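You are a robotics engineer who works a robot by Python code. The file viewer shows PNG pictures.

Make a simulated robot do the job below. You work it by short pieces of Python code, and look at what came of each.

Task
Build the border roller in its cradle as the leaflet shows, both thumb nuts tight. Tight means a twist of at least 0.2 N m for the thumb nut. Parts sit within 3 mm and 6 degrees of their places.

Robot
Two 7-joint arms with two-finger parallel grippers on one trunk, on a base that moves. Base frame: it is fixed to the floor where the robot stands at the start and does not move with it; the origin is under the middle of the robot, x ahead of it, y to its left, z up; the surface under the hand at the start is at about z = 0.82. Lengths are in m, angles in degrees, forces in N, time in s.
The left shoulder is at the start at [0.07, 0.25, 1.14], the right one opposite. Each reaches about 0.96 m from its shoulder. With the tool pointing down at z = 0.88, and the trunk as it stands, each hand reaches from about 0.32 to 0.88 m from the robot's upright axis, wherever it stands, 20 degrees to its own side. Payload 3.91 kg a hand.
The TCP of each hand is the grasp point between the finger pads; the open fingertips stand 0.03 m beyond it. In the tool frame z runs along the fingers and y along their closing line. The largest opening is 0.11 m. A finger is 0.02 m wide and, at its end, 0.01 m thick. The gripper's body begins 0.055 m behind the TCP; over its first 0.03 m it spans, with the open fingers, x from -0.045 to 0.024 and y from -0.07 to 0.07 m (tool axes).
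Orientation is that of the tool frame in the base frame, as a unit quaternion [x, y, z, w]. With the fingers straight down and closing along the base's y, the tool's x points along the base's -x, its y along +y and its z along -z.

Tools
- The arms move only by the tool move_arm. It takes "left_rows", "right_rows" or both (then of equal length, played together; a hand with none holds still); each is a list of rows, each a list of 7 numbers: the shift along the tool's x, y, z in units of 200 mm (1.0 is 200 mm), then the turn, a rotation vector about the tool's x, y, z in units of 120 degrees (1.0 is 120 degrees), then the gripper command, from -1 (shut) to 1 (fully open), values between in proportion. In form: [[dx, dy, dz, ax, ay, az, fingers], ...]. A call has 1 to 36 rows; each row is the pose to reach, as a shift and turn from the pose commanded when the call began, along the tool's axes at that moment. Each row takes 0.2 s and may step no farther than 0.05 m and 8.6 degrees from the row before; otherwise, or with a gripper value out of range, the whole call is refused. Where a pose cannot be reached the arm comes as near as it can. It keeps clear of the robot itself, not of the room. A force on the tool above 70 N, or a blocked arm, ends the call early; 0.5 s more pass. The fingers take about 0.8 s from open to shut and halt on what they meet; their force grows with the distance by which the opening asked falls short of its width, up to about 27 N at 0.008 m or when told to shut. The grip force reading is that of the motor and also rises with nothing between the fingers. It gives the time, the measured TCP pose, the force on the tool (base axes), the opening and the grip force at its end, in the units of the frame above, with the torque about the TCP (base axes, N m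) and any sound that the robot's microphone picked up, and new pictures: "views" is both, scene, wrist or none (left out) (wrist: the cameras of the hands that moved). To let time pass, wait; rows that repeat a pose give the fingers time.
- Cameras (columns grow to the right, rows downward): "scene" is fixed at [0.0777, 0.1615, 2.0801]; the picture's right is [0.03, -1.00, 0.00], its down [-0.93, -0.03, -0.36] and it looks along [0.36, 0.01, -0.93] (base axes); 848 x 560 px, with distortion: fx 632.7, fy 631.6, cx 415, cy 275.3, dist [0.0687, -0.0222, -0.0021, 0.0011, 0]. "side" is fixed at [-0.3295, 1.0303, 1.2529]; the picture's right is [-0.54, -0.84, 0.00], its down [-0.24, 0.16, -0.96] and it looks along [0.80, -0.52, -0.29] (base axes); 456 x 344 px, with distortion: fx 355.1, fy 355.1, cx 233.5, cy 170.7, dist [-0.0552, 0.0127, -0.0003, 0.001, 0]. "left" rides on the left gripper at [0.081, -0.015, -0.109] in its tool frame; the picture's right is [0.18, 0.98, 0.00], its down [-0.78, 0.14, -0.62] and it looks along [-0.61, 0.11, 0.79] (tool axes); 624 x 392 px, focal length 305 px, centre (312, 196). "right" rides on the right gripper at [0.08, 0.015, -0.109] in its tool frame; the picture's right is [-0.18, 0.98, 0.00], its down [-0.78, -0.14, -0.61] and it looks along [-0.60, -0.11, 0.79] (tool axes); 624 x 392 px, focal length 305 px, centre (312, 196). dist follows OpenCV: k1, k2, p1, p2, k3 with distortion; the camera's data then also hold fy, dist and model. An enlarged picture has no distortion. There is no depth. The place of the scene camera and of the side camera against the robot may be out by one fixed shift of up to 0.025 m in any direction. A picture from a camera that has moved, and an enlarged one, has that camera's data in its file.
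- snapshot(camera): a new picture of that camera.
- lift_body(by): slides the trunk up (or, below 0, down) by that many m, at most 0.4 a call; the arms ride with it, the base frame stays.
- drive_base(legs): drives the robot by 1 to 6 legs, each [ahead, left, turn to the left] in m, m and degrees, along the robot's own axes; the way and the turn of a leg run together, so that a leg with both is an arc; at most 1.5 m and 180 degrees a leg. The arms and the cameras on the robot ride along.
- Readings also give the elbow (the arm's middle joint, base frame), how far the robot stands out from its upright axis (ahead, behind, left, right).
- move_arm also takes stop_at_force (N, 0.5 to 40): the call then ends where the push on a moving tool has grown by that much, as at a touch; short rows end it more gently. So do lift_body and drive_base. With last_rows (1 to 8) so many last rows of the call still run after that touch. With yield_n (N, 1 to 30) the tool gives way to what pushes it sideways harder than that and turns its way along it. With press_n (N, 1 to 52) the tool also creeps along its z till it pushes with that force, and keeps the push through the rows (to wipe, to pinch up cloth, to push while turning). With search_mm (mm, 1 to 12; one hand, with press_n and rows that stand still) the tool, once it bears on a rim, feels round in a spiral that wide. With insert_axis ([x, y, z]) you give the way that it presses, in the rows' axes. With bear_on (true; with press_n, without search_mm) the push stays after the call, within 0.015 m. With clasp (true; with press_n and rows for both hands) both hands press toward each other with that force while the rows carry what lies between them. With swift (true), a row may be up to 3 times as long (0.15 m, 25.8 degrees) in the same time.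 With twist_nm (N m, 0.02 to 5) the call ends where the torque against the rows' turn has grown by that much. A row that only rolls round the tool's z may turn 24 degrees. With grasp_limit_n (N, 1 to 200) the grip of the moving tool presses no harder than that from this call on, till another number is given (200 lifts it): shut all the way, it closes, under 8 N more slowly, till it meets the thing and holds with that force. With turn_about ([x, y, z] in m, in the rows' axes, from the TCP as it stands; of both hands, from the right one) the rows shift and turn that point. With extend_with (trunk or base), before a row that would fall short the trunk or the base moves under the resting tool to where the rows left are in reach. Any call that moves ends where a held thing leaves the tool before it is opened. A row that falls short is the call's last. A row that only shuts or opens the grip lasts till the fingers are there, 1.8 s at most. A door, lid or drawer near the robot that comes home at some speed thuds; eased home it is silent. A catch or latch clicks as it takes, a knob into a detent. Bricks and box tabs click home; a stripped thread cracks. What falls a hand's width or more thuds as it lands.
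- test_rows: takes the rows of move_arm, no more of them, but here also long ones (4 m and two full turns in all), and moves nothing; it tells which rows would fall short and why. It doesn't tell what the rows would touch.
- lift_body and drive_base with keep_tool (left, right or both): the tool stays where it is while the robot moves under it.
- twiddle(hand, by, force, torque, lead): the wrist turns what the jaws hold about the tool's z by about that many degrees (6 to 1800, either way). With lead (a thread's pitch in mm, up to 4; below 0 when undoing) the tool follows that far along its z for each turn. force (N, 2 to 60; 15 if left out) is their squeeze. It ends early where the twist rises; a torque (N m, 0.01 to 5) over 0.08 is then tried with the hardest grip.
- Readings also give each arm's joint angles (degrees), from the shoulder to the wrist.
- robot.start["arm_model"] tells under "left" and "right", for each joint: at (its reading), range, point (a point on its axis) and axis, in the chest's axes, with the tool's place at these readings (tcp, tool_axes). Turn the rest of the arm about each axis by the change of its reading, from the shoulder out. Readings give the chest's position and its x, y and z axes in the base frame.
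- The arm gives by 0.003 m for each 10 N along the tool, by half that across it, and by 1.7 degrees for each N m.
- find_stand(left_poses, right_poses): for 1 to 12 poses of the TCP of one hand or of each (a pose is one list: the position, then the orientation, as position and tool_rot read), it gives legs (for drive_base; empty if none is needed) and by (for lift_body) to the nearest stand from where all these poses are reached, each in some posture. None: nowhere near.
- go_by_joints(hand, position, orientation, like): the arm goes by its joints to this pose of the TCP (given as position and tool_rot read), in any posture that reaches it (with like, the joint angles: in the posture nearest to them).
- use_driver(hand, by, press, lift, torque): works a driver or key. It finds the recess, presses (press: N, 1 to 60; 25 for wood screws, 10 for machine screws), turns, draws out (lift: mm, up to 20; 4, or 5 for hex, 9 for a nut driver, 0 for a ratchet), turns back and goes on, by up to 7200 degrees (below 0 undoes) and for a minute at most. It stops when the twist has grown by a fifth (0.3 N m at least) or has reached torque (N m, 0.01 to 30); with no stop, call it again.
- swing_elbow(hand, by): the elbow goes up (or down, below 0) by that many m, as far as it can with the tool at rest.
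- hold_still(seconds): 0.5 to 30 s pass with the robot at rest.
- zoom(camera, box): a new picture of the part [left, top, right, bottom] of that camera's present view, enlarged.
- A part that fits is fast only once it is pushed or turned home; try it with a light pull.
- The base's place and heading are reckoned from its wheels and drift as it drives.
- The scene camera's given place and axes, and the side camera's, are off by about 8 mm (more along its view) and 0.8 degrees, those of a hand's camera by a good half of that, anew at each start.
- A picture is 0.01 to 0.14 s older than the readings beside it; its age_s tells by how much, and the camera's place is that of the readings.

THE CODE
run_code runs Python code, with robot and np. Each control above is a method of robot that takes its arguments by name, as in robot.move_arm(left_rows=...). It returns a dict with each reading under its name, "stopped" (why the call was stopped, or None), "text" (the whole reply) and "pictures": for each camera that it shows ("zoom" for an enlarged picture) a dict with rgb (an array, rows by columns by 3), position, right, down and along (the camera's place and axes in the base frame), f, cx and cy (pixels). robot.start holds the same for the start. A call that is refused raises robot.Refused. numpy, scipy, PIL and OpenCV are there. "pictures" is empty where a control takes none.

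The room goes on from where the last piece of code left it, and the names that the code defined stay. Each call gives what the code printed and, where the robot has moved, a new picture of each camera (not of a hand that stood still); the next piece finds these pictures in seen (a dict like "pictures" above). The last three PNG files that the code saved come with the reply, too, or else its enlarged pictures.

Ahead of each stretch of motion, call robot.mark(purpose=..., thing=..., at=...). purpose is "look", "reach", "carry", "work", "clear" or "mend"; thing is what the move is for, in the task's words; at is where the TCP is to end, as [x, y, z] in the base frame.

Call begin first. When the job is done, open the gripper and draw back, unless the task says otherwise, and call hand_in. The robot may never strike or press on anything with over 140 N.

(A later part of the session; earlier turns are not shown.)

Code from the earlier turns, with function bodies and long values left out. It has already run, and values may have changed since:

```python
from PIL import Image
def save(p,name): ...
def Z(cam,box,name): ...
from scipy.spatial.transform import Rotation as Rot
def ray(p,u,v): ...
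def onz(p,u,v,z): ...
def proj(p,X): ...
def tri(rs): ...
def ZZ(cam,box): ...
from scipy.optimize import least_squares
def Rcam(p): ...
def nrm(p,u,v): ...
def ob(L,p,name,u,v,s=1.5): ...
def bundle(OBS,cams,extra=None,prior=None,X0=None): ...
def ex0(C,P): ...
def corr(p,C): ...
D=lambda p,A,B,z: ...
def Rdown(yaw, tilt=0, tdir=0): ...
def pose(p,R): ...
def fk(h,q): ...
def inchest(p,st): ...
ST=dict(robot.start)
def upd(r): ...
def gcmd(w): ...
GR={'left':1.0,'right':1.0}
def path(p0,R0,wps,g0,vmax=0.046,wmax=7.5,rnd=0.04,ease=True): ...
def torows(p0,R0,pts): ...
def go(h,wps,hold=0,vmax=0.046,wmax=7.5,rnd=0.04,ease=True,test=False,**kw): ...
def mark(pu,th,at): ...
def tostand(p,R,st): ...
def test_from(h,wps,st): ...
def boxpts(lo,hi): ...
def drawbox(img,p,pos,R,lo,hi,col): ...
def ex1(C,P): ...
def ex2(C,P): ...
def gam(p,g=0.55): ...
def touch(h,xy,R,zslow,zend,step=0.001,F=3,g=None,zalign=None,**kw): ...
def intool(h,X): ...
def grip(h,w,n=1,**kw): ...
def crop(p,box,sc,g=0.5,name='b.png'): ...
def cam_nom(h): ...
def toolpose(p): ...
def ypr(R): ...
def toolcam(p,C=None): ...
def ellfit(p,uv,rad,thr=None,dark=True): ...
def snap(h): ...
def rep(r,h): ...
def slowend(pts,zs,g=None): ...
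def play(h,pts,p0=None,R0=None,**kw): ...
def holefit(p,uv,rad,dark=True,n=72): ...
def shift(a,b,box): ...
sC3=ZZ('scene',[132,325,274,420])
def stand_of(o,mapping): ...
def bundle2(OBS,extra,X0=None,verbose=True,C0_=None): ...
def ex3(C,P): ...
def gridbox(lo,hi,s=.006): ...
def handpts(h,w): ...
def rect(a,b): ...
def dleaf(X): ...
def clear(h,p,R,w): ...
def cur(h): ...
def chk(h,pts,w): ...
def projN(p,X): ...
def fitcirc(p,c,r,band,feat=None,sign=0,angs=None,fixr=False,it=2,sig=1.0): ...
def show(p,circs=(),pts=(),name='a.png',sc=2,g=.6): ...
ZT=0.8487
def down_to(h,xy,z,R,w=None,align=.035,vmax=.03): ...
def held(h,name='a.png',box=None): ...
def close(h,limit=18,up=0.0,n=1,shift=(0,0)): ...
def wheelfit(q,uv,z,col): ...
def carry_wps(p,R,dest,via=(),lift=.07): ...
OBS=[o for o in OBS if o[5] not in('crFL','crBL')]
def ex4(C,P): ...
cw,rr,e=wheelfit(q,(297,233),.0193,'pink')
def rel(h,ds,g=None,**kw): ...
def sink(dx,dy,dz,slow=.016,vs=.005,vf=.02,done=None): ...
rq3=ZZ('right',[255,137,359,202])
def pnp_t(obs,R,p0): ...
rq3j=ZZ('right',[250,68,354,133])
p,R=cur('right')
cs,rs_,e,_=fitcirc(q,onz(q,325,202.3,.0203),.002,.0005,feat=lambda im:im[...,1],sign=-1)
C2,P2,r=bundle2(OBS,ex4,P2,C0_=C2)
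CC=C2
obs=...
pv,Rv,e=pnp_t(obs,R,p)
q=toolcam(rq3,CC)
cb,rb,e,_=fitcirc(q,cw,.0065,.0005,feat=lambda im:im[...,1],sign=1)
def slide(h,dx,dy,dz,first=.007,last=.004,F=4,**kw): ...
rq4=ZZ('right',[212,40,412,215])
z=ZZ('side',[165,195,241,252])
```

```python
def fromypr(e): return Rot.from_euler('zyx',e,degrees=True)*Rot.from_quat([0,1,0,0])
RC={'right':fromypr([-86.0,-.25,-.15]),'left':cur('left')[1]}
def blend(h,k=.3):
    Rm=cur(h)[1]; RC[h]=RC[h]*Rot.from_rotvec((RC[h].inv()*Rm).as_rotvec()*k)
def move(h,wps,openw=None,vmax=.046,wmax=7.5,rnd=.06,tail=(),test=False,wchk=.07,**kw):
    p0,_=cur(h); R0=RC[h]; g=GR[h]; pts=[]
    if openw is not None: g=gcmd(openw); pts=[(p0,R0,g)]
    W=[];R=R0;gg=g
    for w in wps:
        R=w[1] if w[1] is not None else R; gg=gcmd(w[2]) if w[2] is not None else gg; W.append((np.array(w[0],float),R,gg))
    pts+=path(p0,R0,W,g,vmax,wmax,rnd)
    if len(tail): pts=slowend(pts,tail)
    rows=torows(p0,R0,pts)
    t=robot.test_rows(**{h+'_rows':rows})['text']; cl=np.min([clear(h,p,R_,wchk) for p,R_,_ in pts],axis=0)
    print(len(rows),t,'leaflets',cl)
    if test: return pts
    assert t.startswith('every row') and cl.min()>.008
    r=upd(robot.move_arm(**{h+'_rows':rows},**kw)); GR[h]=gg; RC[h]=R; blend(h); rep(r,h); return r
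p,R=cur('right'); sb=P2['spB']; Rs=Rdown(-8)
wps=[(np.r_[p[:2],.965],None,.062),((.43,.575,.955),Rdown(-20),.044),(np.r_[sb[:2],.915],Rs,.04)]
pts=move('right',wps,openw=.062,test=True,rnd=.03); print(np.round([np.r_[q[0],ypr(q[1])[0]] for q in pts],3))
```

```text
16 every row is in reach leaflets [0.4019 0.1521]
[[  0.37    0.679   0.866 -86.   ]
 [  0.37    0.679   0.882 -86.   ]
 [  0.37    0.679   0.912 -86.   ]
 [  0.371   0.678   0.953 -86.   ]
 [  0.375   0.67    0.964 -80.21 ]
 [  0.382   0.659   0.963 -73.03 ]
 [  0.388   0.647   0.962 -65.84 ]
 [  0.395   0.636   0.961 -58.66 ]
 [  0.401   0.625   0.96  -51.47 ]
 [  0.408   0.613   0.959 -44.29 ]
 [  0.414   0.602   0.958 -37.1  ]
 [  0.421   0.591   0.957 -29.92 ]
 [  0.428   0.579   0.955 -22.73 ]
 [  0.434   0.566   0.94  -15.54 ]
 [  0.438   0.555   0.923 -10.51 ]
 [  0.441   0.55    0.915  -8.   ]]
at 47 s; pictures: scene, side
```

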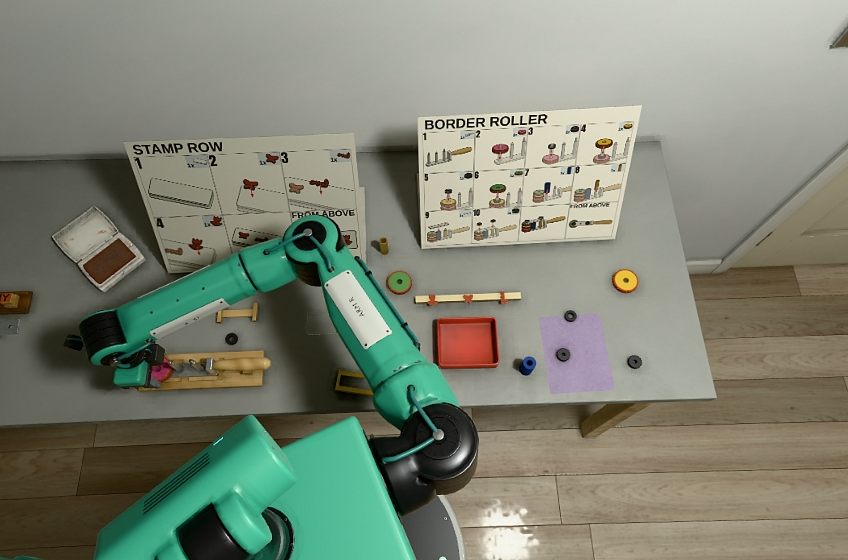

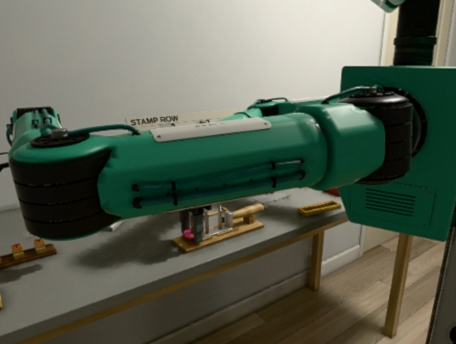

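```python
def release(h,w,thing):
    mark('clear',thing,cur(h)[0]); g=gcmd(w)
    r=upd(robot.move_arm(**{h+'_rows':[[0,0,0,0,0,0,g]]})); GR[h]=g; print('open',ST[h+'_width'],ST[h+'_contact_force'],r['stopped'])
release('right',.062,'pink wheel')
mark('reach','first spacer',np.r_[sb[:2],.85])
r=move('right',wps,rnd=.03,wmax=8.2)
rs1=ZZ('right',[258,70,362,135]); Image.fromarray(gam(rs1,.5)).resize((1248,784),Image.BICUBIC).save('a.png')
z=ZZ('side',[165,195,241,252]); Image.fromarray(gam(z,.7)).resize((912,694),Image.BICUBIC).save('b.png')
sC4=ZZ('scene',[132,325,274,420]); print('cradle shift px',shift(sC3,sC4,(600,300,790,380)))
```

```text
open 0.0621 [-0.4, -0.2, 0.8] None
14 every row is in reach leaflets [0.4019 0.1521]
right t 50.8 p [0.4408 0.5507 0.9152] ypr [-7.75  0.12 -0.08] | read [0.4399, 0.5489, 0.916] F [-0.2, -0.6, 0.1] M [-0.02, 0.01, 0.0] w 0.0395 g 0.0
   q [85.5, 17.4, -90.1, 107.3, -94.6, 89.8, -56.4] elbow [0.5759, 0.2036, 1.1076] chest [0.018, 0.325, 1.1404]
    ["right joints allow a turn about the tool's z of: [230.0, -110.0]"]
cradle shift px [-0.01 -0.    1.  ]
at 51 s; pictures: scene, right, side, a.png, b.png
```

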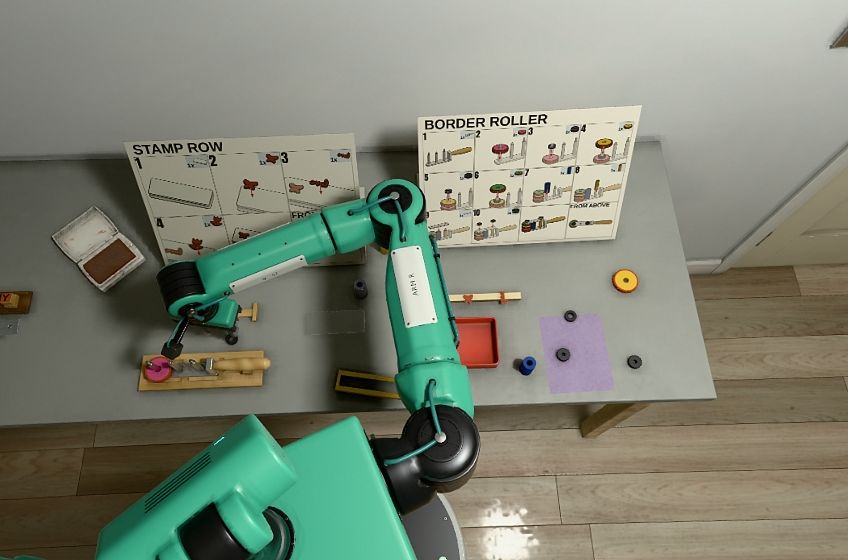

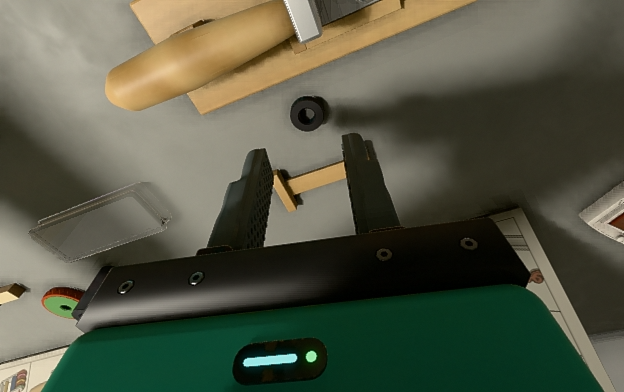

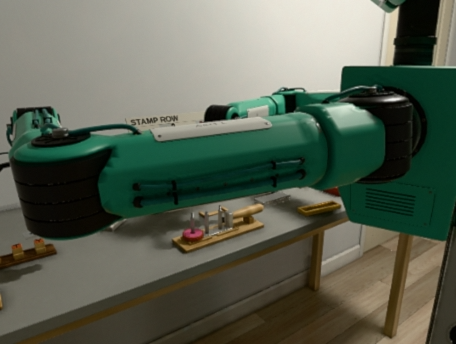

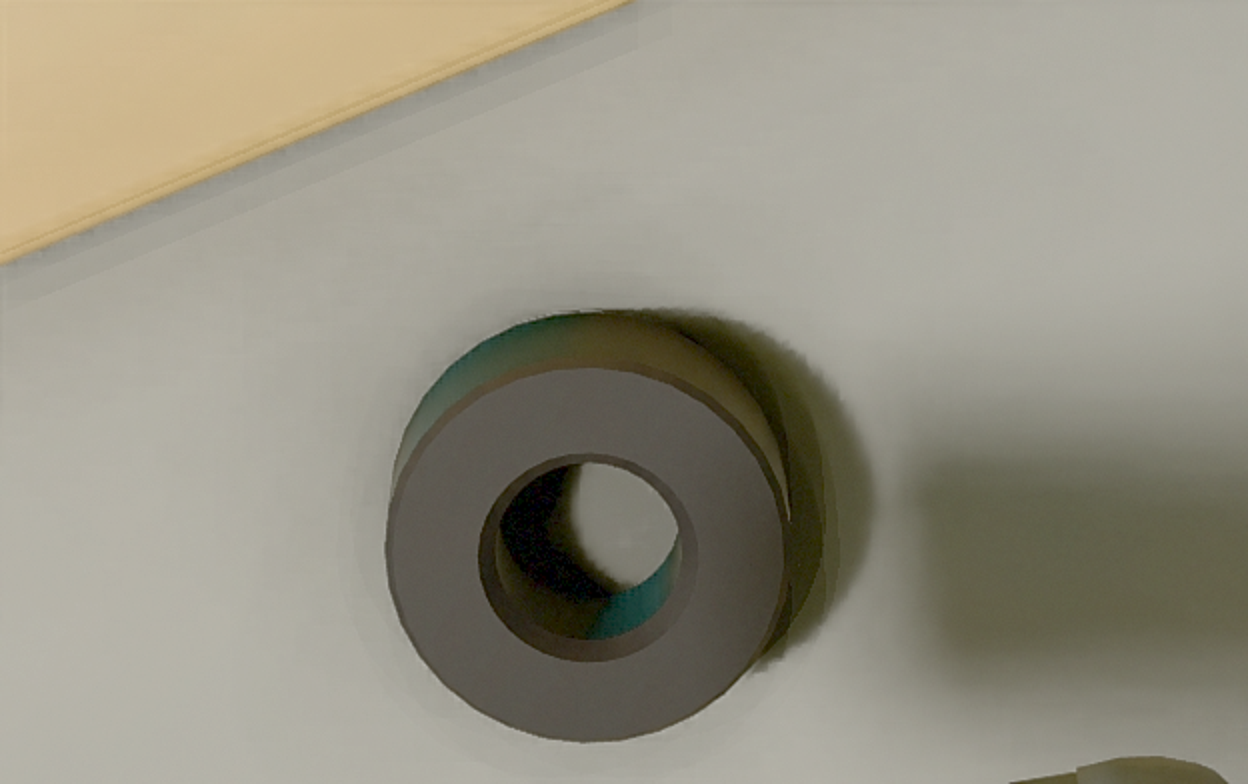

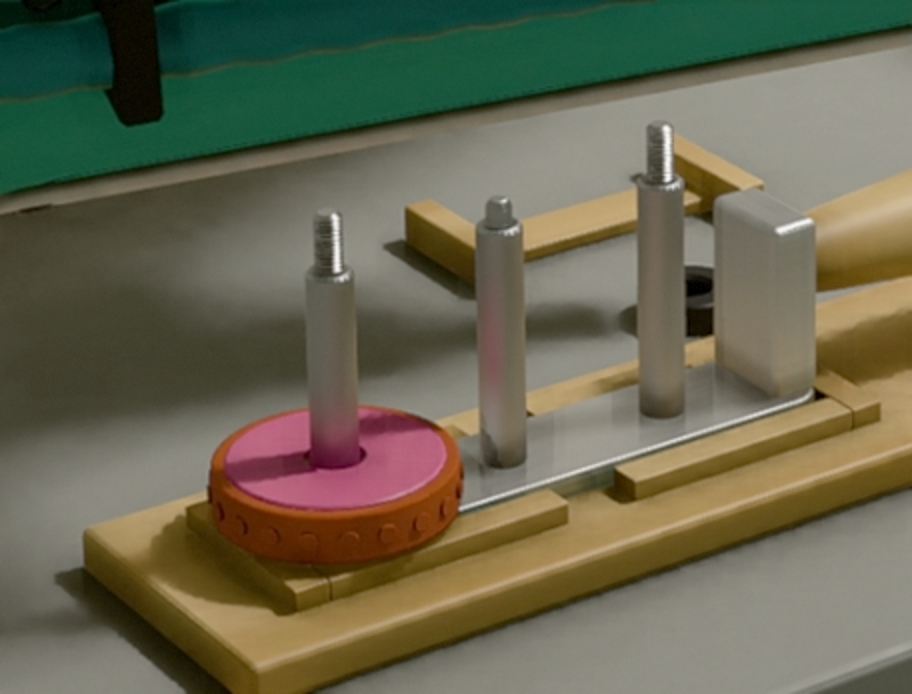

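```python
def borefit(q,uv,z,r0=.0065,band=.0006,sign=1,feat=lambda im:np.sqrt(im.sum(2))*8,angs=None):
    c,rr,e,_=fitcirc(q,onz(q,*uv,z),r0,band,feat=feat,sign=sign,it=3,angs=angs); return c,rr,e
def depth_from_r(q,c,rr,r_true):
    o=np.array(q['position']); return o+(c-o)*r_true/rr
q=corr(rs1,CC); c,rr,e=borefit(q,(294,278.5),.827); print(c,rr,e,depth_from_r(q,c,rr,.00651))
c2,r2,e2=borefit(q,(294,278.5),.827,.0118,.0005,sign=0); print(c2,r2,e2)
show(q,[(c,rr,(0,255,0)),(c2,r2,(0,255,255))],g=.5)
ob(OBS,rs1,'spB',*projN(q,c),s=1.0)
pts,p0,R0=down_to('right',c,ZT+.0008,Rs,.038); R0=RC['right']
r=play('right',pts,p0,R0)
rs2=ZZ('right',[255,132,359,197]); Image.fromarray(gam(rs2,.45)).resize((1248,784),Image.BICUBIC).save('b.png')
```

```text
[0.4431 0.5491 0.827 ] 0.006498378067355207 0.014164177021611166 [0.4433 0.549  0.8266]
[0.4432 0.5489 0.827 ] 0.011683305529733902 0.028435226237526562
right t 52.1 p [0.4435 0.5503 0.8494] ypr [-7.79  0.18  0.09] | read [0.4423, 0.5475, 0.8501] F [-0.3, -0.5, 0.7] M [0.01, 0.01, -0.02] w 0.0376 g 0.1
   q [80.4, 17.6, -94.2, 105.4, -100.8, 85.4, -57.7] elbow [0.5728, 0.1998, 1.0746] chest [0.018, 0.3251, 1.1404]
    ["right joints allow a turn about the tool's z of: [240.0, -110.0]"]
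at 52 s; pictures: scene, right, side, a.png, b.png
```

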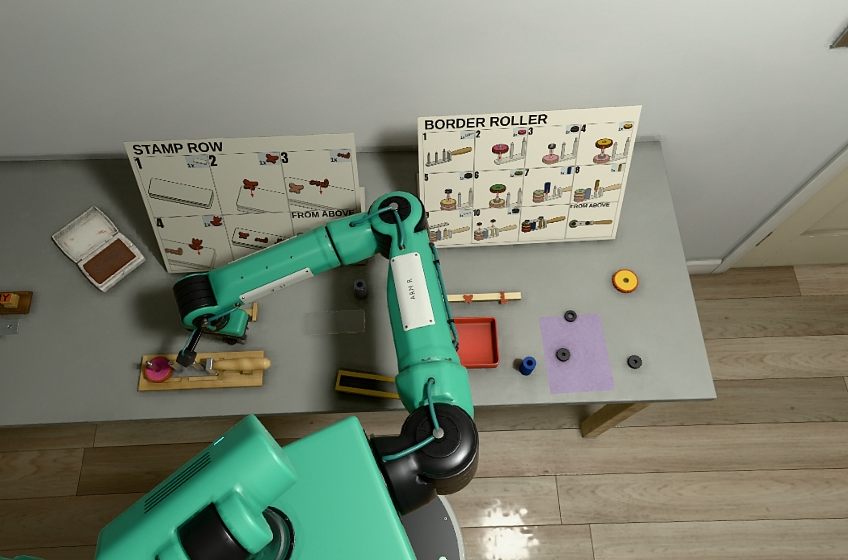

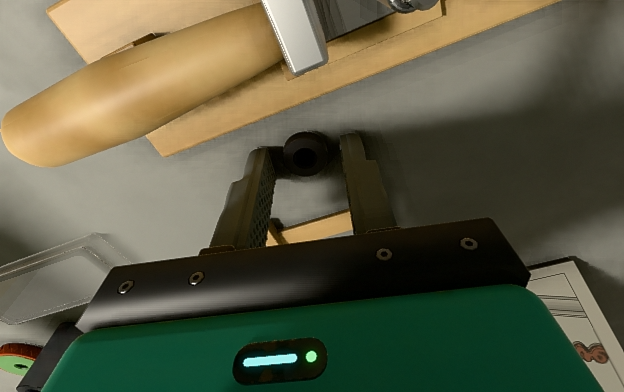

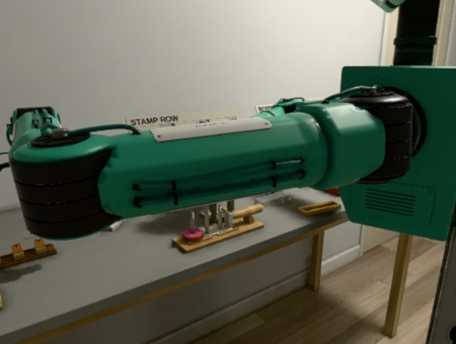

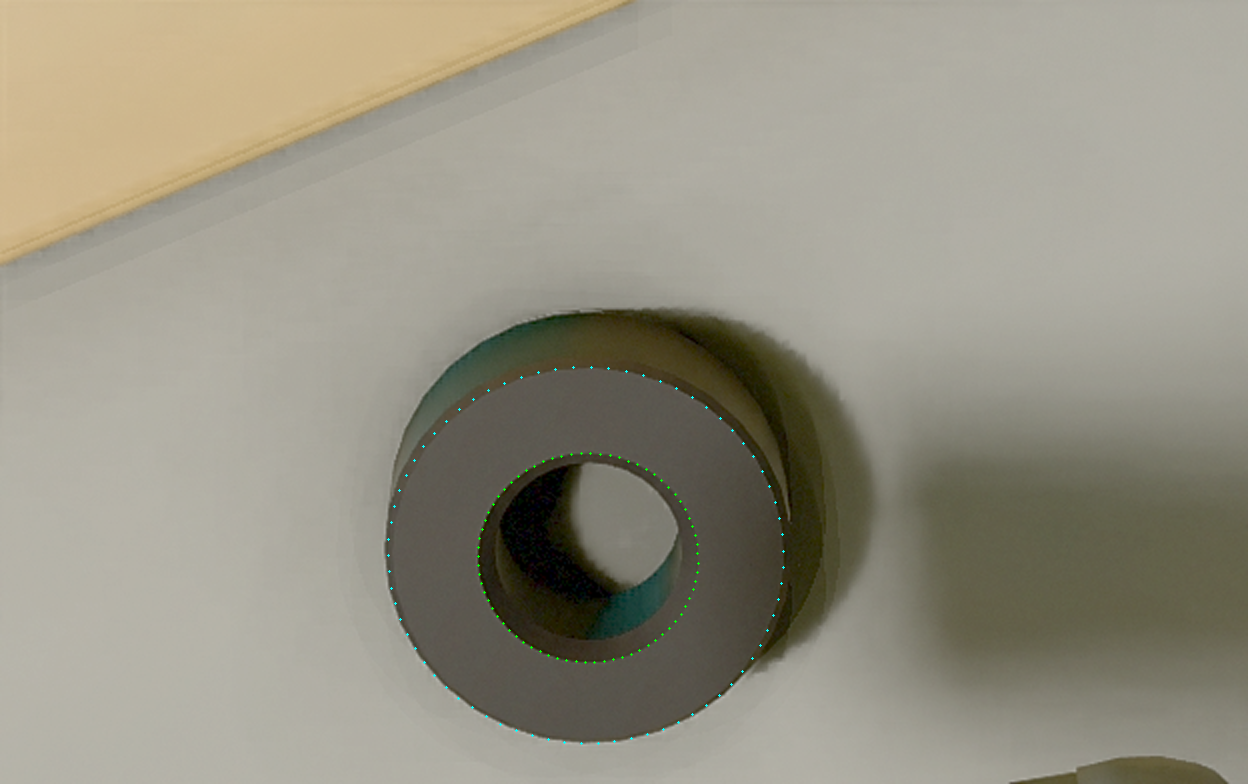

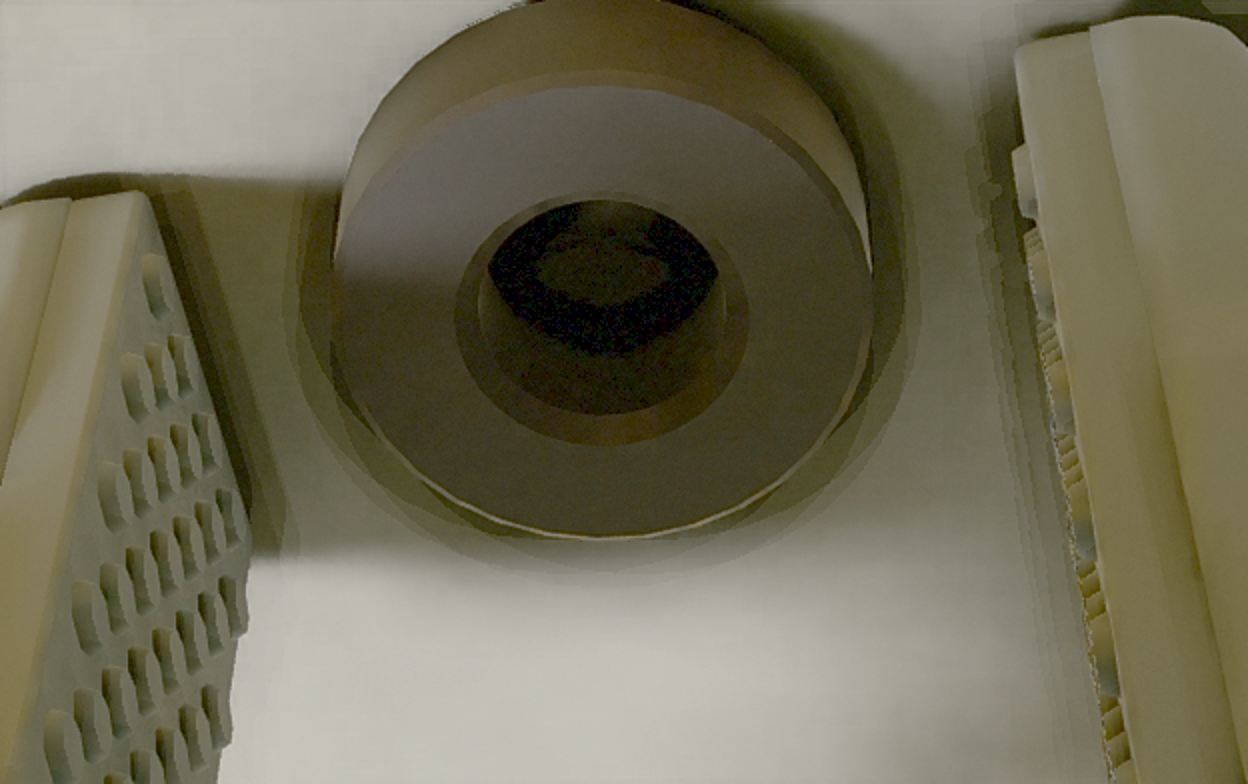

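```python
r=close('right',15)
BB=[255,125,359,190]
rs3=ZZ('right',BB); q=toolcam(rs3,CC); c,rr,e=borefit(q,(305,201),.0223,band=.001); cs=depth_from_r(q,c,rr,.00651); print(c,rr,e,cs)
show(q,[(c,rr,(0,255,0))],g=.45)
assert abs(ST['right_width']-.024)<.002 and abs(cs[0])<.005
p,R=cur('right'); Rq=Rdown(-50); dest=np.r_[P2['post1'][:2],.963]-Rq.apply([cs[0],cs[1],0])
mark('carry','first spacer',(dest[0],dest[1],.878))
r=move('right',[(np.r_[p[:2],.96],None,None),(dest,Rq,None)],rnd=.05,vmax=.036)
rs4=ZZ('right',[240,95,376,181]); Image.fromarray(gam(rs4,.6)).resize((1248,784),Image.BICUBIC).save('b.png')
```

```text
right t 53.3 p [0.4445 0.5514 0.8502] ypr [-7.9   0.22 -0.17] | read [0.4439, 0.5494, 0.8514] F [0.4, 0.0, -0.3] M [-0.04, -0.03, -0.02] w 0.0229 g 12.9
   q [80.5, 17.4, -94.2, 105.1, -100.5, 85.6, -57.8] elbow [0.5724, 0.1981, 1.0743] chest [0.018, 0.3251, 1.1404]
    ["right joints allow a turn about the tool's z of: [240.0, -110.0]"]
[ 0.0021 -0.0013  0.0223] 0.006248494326915809 0.05505072867437212 [-0.0013 -0.002   0.0281]
11 every row is in reach leaflets [0.3884 0.1354]
right t 56.1 p [0.3674 0.6809 0.9629] ypr [-50.09  -0.08  -0.17] | read [0.3659, 0.6791, 0.9636] F [0.0, -0.2, 0.7] M [0.0, -0.03, 0.0] w 0.0229 g 13.2
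   q [89.3, -3.9, -87.0, 89.1, -91.0, 93.1, -10.9] elbow [0.5248, 0.3444, 1.1382] chest [0.0183, 0.3243, 1.1407]
    ["right joints allow a turn about the tool's z of: [180.0, -160.0]"]
at 56 s; pictures: scene, right, side, a.png, b.png
```

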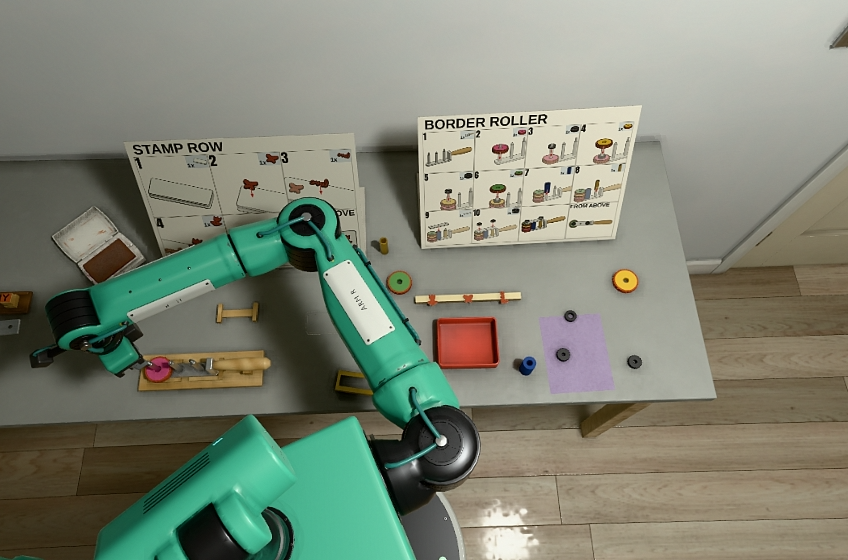

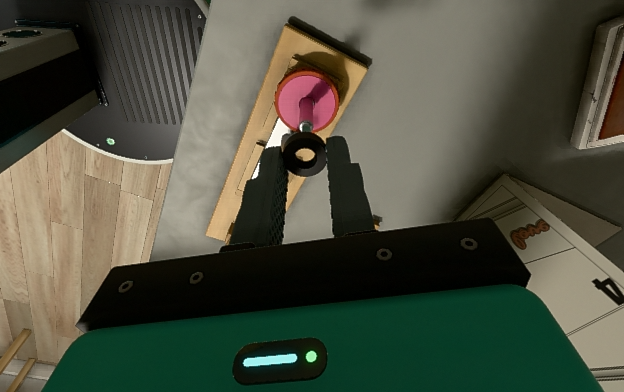

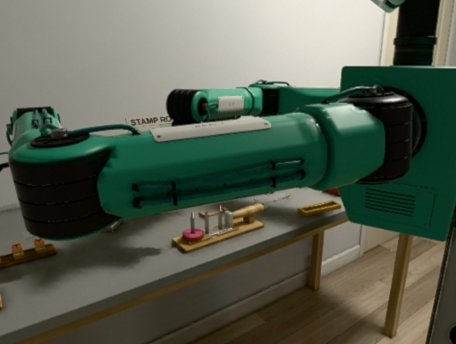

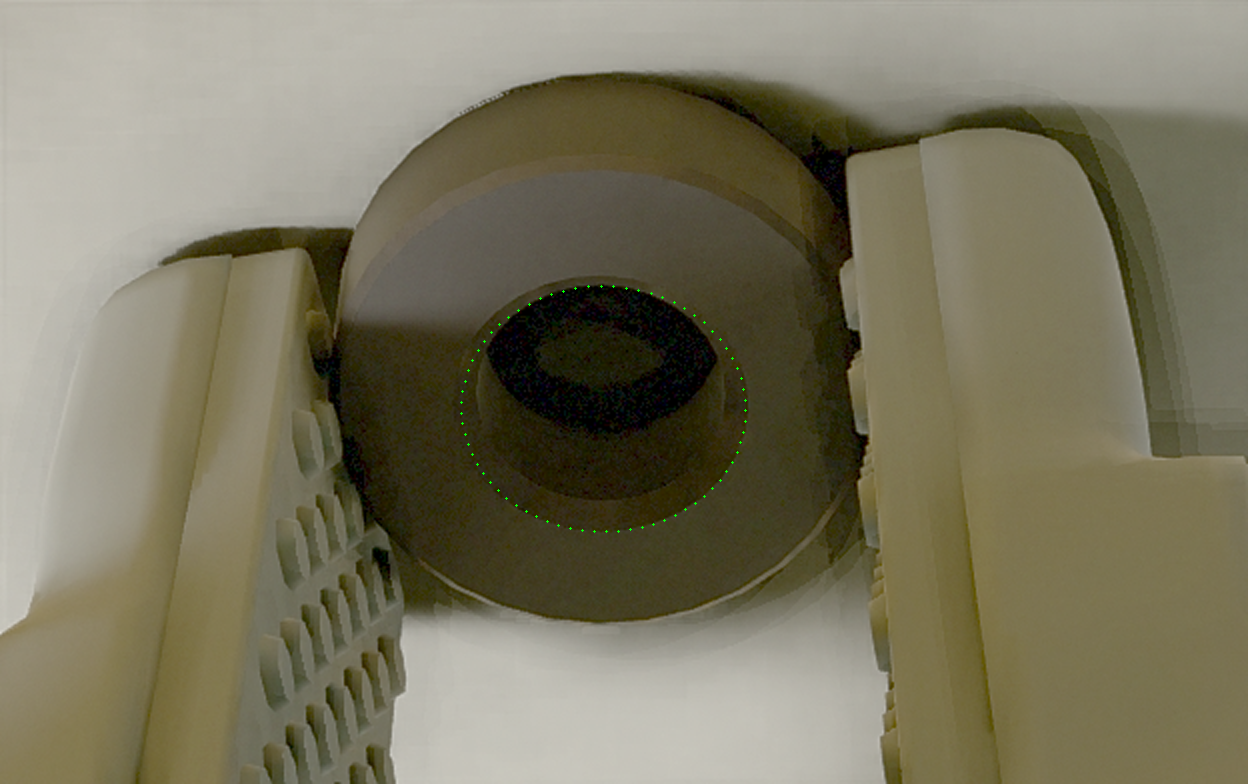

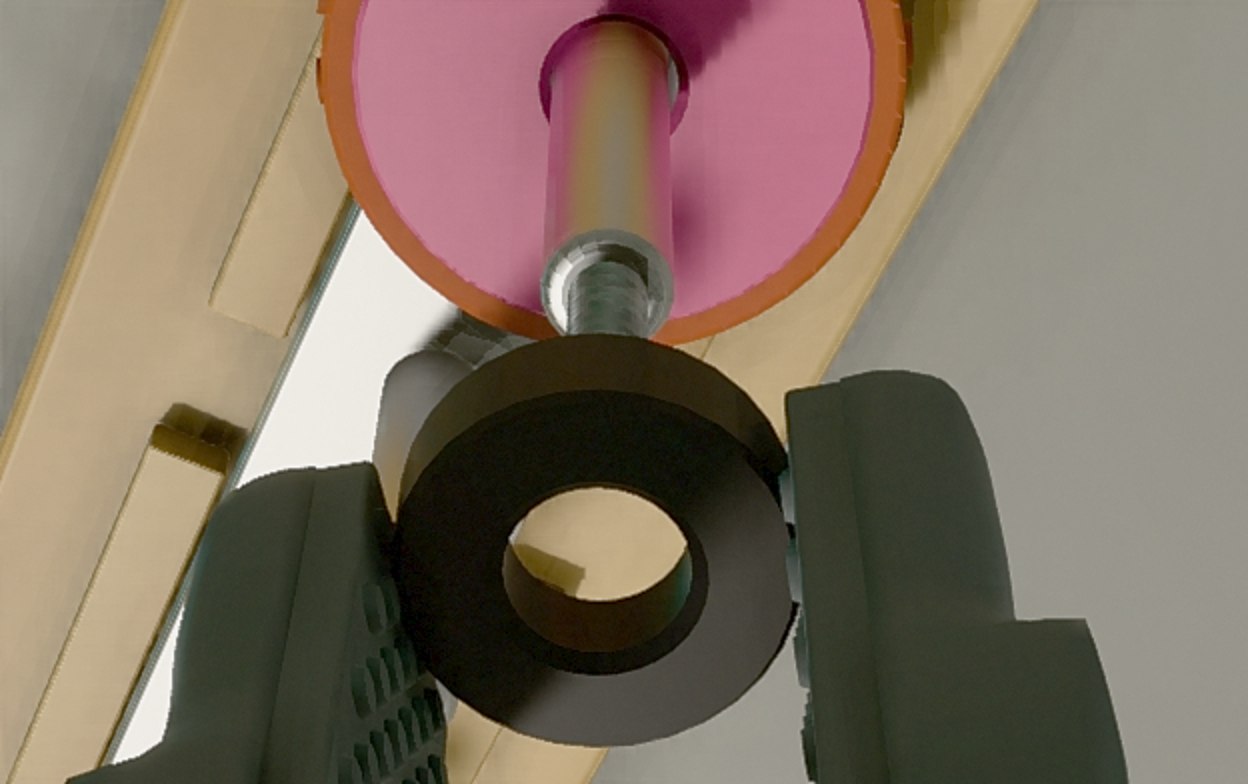

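```python
rs5=ZZ('right',[255,108,359,178]); q=toolcam(rs5,CC); p,R=cur('right')
c0=onz(toolcam(rs4,CC),599/2,576/2,.023)
c,rr,e,_=fitcirc(q,c0,.01168,.0006,angs=np.r_[-50:50:3,125:235:3],it=3); print(c,rr,e,depth_from_r(q,c,rr,.01168))
c1,r1,e1,_=fitcirc(q,c,.0065,.0004,angs=np.r_[80:280:3],it=3,feat=lambda im:np.sqrt(im.sum(2))*8,sign=1); print(c1,r1,e1)
zs=p[2]-.8872
s0=onz(toolcam(rs4,CC),607/2,291/2,zs); s,r2,e2,_=fitcirc(q,s0,.005,.0005,angs=np.r_[-110:110:4],it=3,fixr=True); print(s,r2,e2,p+R.apply(s),P2['post1'])
show(q,[(c,rr,(0,255,0)),(c1,r1,(0,255,255)),(s,.005,(255,0,0))],g=.5)
```

```text
[ 0.0023 -0.0014  0.023 ] 0.011959166307133822 0.01733550057139702 [ 0.0042 -0.001   0.0197]
[ 0.002  -0.0015  0.023 ] 0.00651138147457772 0.012455556407427184
[-0.0045 -0.0025  0.0757] 0.005 0.027652794908613297 [0.3684 0.6756 0.8872] [0.368  0.6779 0.9005]
at 56 s; pictures: a.png
```

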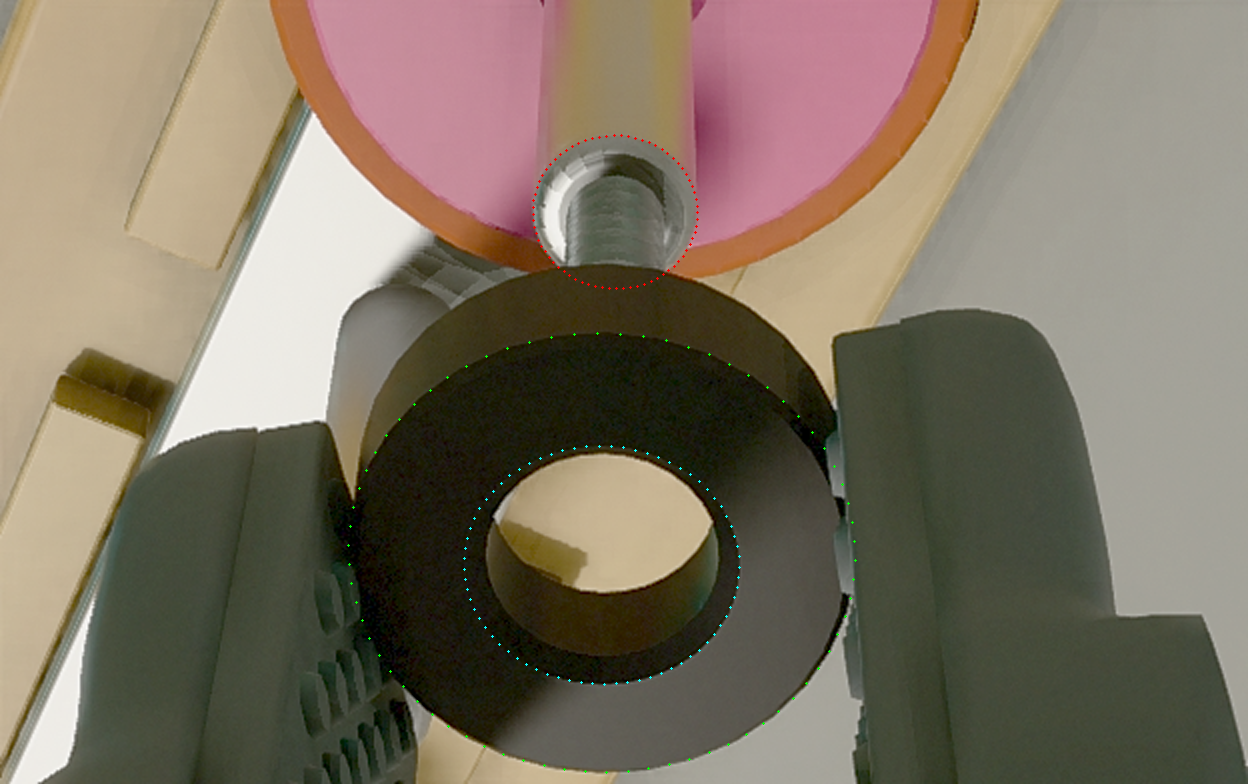

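```python
cs=c1
r=rel('right',sink(-.0065,-.001,.043,slow=.014,vf=.014))
rs6=ZZ('right',BB); q=toolcam(rs6,CC)
c1,r1,e1,_=fitcirc(q,cs,.0065,.0004,angs=np.r_[80:280:3],it=3,feat=lambda im:np.sqrt(im.sum(2))*8,sign=1); print(c1,r1,e1)
p,R=cur('right'); show(q,[(c1,r1,(0,255,255)),(np.r_[c1[:2],p[2]-.9005],.002,(255,0,0))],g=.6)
```

```text
right t 57.5 p [0.3709 0.6758 0.9205] ypr [-49.97  -0.17  -0.19] | read [0.3696, 0.6743, 0.9217] F [0.8, 0.4, -0.6] M [0.0, 0.01, -0.02] w 0.0229 g 13.0
   q [86.2, -3.0, -90.0, 89.8, -94.0, 90.2, -11.2] elbow [0.5285, 0.3351, 1.1156] chest [0.0183, 0.3242, 1.1407]
    ["right joints allow a turn about the tool's z of: [190.0, -160.0]"]
[ 0.002  -0.0015  0.023 ] 0.006500224868320706 0.01201667111980307
at 58 s; pictures: scene, right, side, a.png
```

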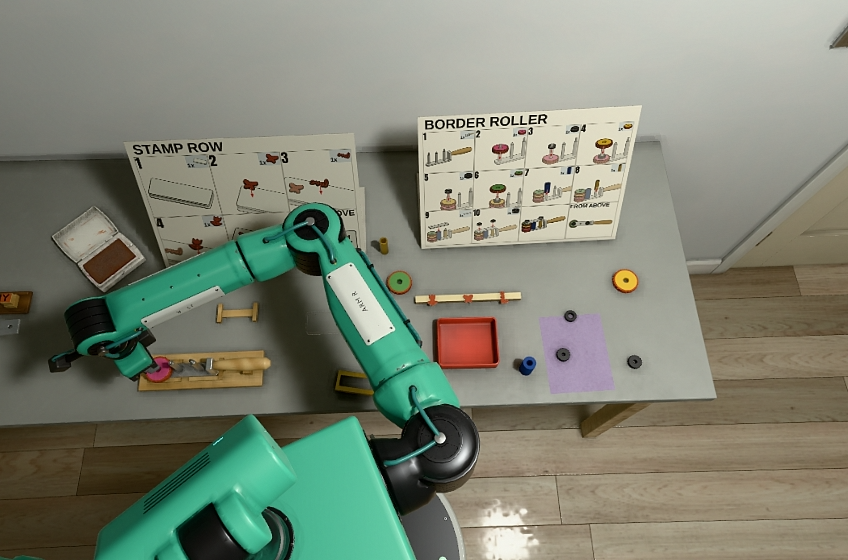

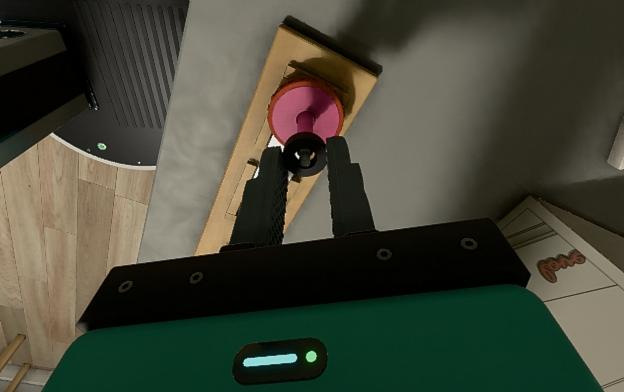

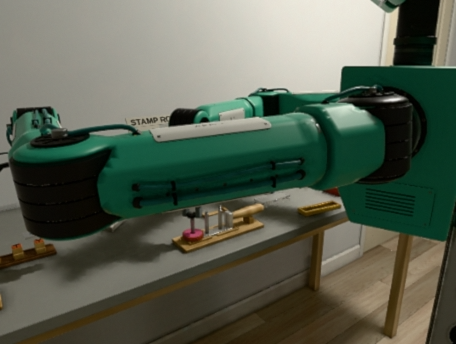

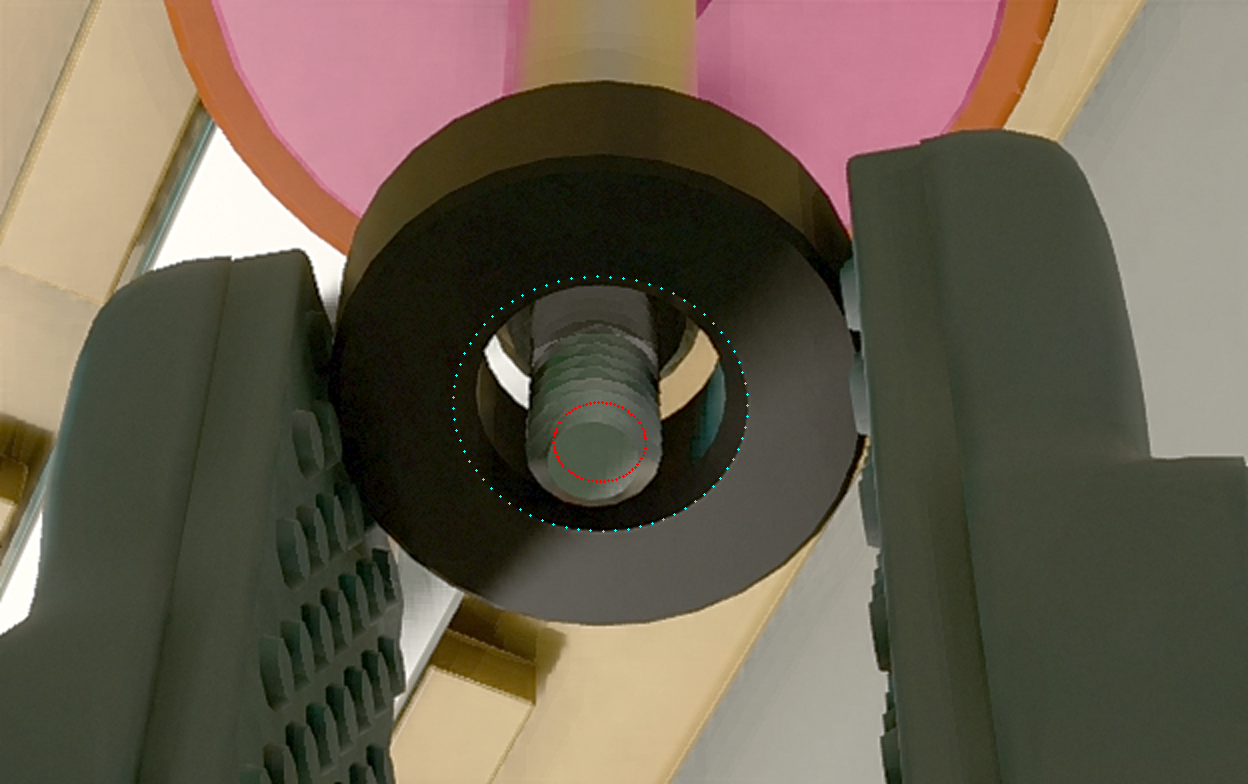

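```python
st=onz(q,593/2-.25,459/2-.25,p[2]-.9005); d=st-c1; print(d)
mark('work','first spacer',(p[0],p[1],.878))
r=slide('right',d[0],d[1],.047,last=.008)
z=ZZ('side',[165,195,241,252]); Image.fromarray(gam(z,.7)).resize((912,694),Image.BICUBIC).save('a.png')
```

```text
[-0.0008 -0.0004 -0.003 ]
right t 59.2 p [0.3726 0.6733 0.9114] ypr [-50.11  -0.1   -0.08] | read [0.3716, 0.6719, 0.9126] F [-0.6, 1.7, 0.6] M [0.07, -0.02, -0.02] w 0.0229 g 12.6
   q [85.6, -2.7, -90.7, 90.1, -94.7, 89.5, -11.1] elbow [0.5277, 0.3358, 1.1098] chest [0.0182, 0.3245, 1.1407]
    ["right joints allow a turn about the tool's z of: [190.0, -160.0]", "stopped in row 6 (right hand): the force on the tool changed by as much as was asked; the commanded pose now lies on the row's line, as far along as the tool got"]
at 59 s; pictures: scene, right, side, a.png
```

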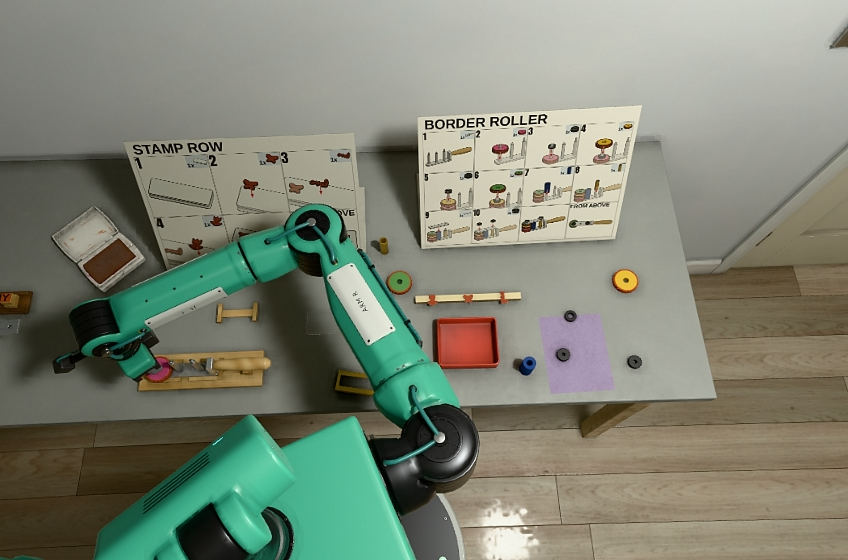

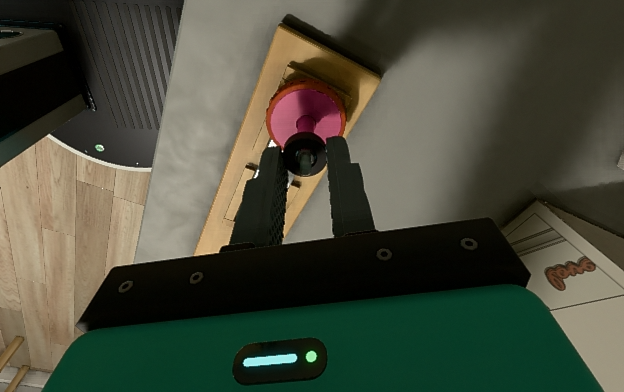

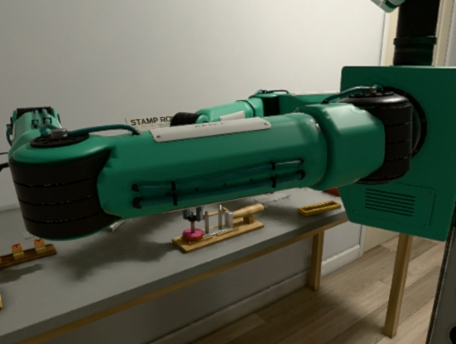

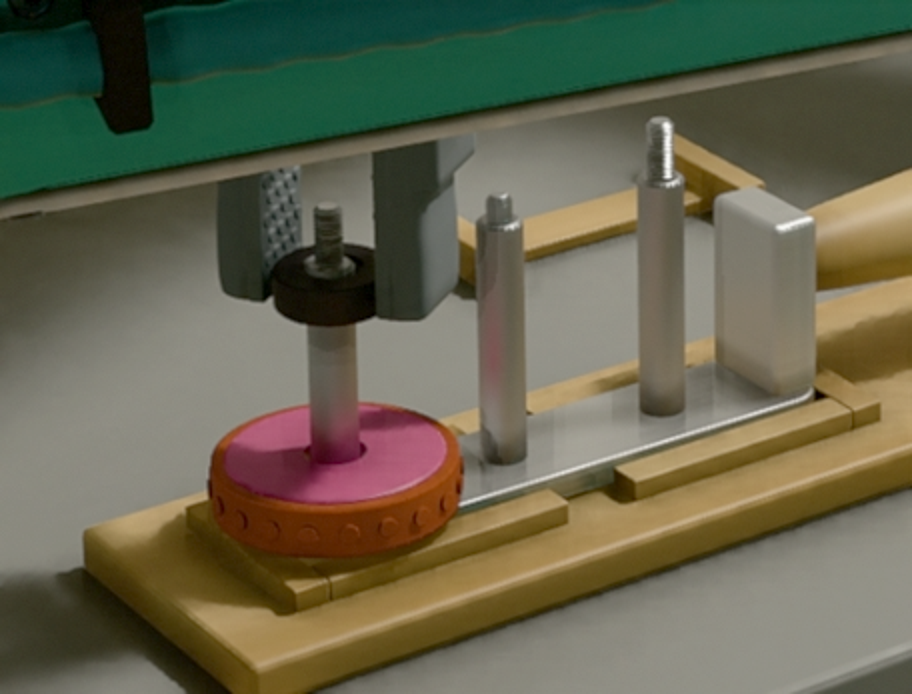

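```python
rs7=ZZ('right',BB); q=toolcam(rs7,CC); p,R=cur('right')
c1,r1,e1,_=fitcirc(q,cs,.0065,.0004,angs=np.r_[80:280:3],it=3,feat=lambda im:np.sqrt(im.sum(2))*8,sign=1); print(c1,r1,e1)
show(q,[(c1,r1,(0,255,255)),(np.r_[c1[:2],p[2]-.902],.002,(255,0,0)),(np.r_[c1[:2],p[2]-.8885],.005,(255,0,0))],g=.45)
sC5=ZZ('scene',[132,325,274,420]); print('cradle',shift(sC3,sC5,(600,300,790,380)),'handle end',shift(sC3,sC5,(770,180,830,270)),'post3',shift(sC3,sC5,(330,198,375,240)),'post2',shift(sC3,sC5,(212,205,255,245)))
save(sC5,'b.png')
```

```text
[ 0.002  -0.0015  0.023 ] 0.006503342498533877 0.01382876299545286
cradle [-0.01 -0.    1.  ] handle end [2.67 1.39 0.97] post3 [ 3.03 -2.59  0.92] post2 [ 2.6  -3.41  0.75]
at 59 s; pictures: a.png, b.png
```

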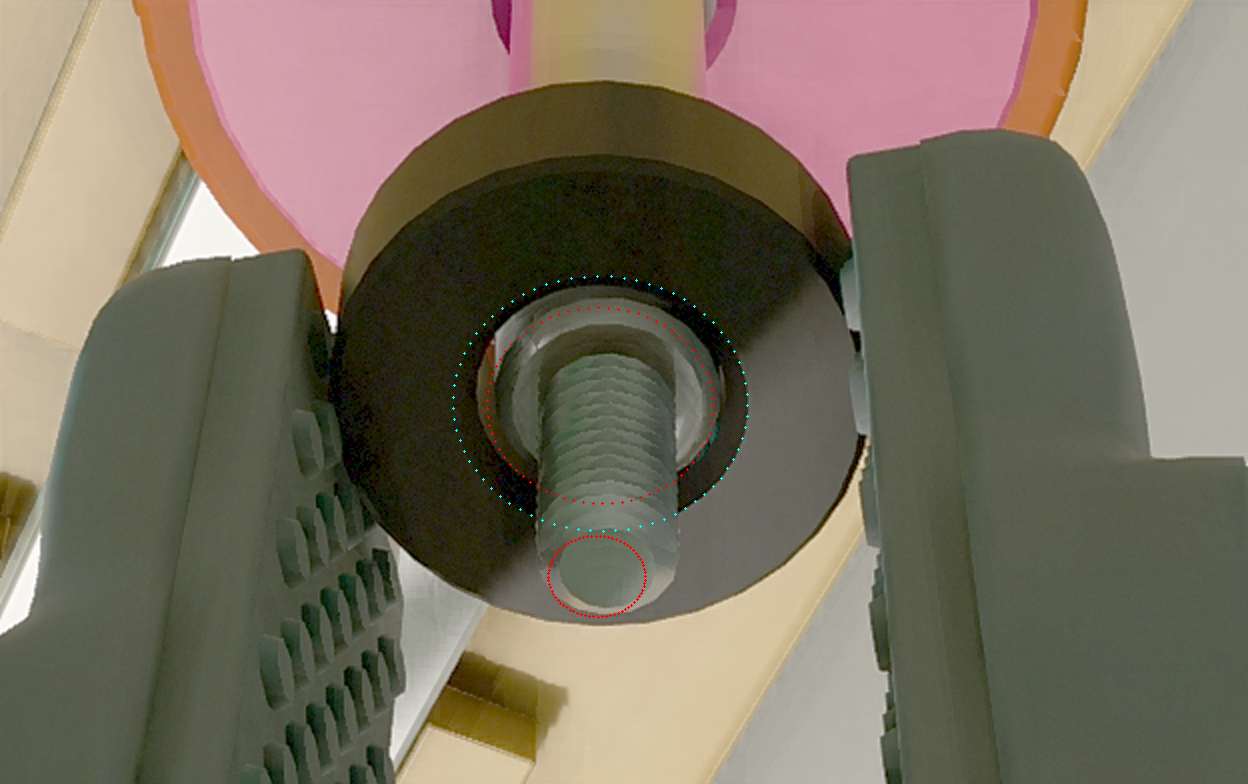

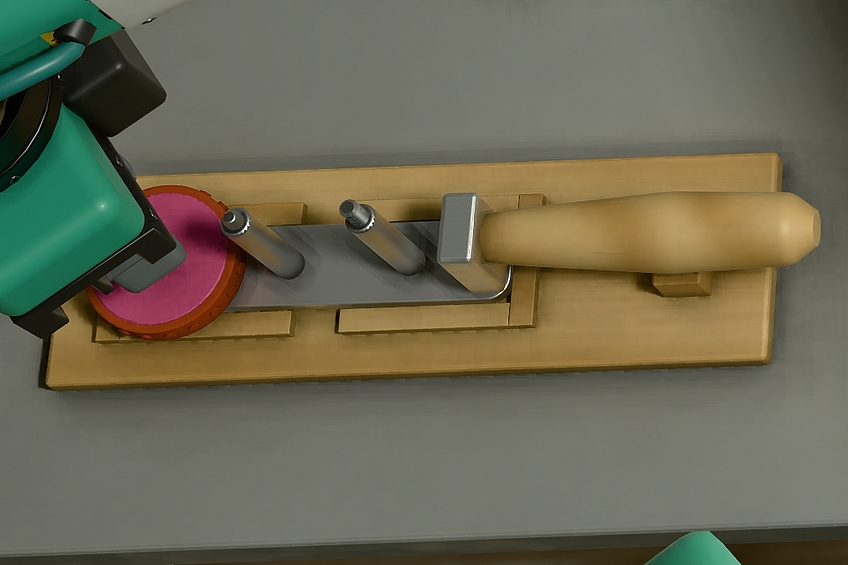

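```python
r=slide('right',.0017,.0002,.0365,first=.004,last=.007,F=7)
z=ZZ('side',[165,195,241,252]); Image.fromarray(gam(z,.7)).resize((912,694),Image.BICUBIC).save('a.png')
sC5=ZZ('scene',[132,325,274,420]); print('cradle',shift(sC3,sC5,(600,300,790,380)),'handle end',shift(sC3,sC5,(770,180,830,270)),'post3',shift(sC3,sC5,(330,198,375,240)))
```

```text
right t 63.1 p [0.3704 0.6764 0.8776] ypr [-50.11  -0.18  -0.12] | read [0.3696, 0.675, 0.879] F [-0.3, 0.7, 0.4] M [-0.01, 0.0, -0.01] w 0.0229 g 12.9
   q [83.2, -3.2, -93.2, 89.1, -97.1, 87.2, -11.4] elbow [0.5264, 0.3355, 1.0925] chest [0.0182, 0.3242, 1.1406]
    ["right joints allow a turn about the tool's z of: [190.0, -160.0]", "stopped in row 15 (right hand): the force on the tool changed by as much as was asked; the commanded pose now lies on the row's line, as far along as the tool got"]
cradle [-0.01 -0.    1.  ] handle end [ 0.13 -0.93  0.98] post3 [-0.08  0.68  0.94]
at 63 s; pictures: scene, right, side, a.png
```

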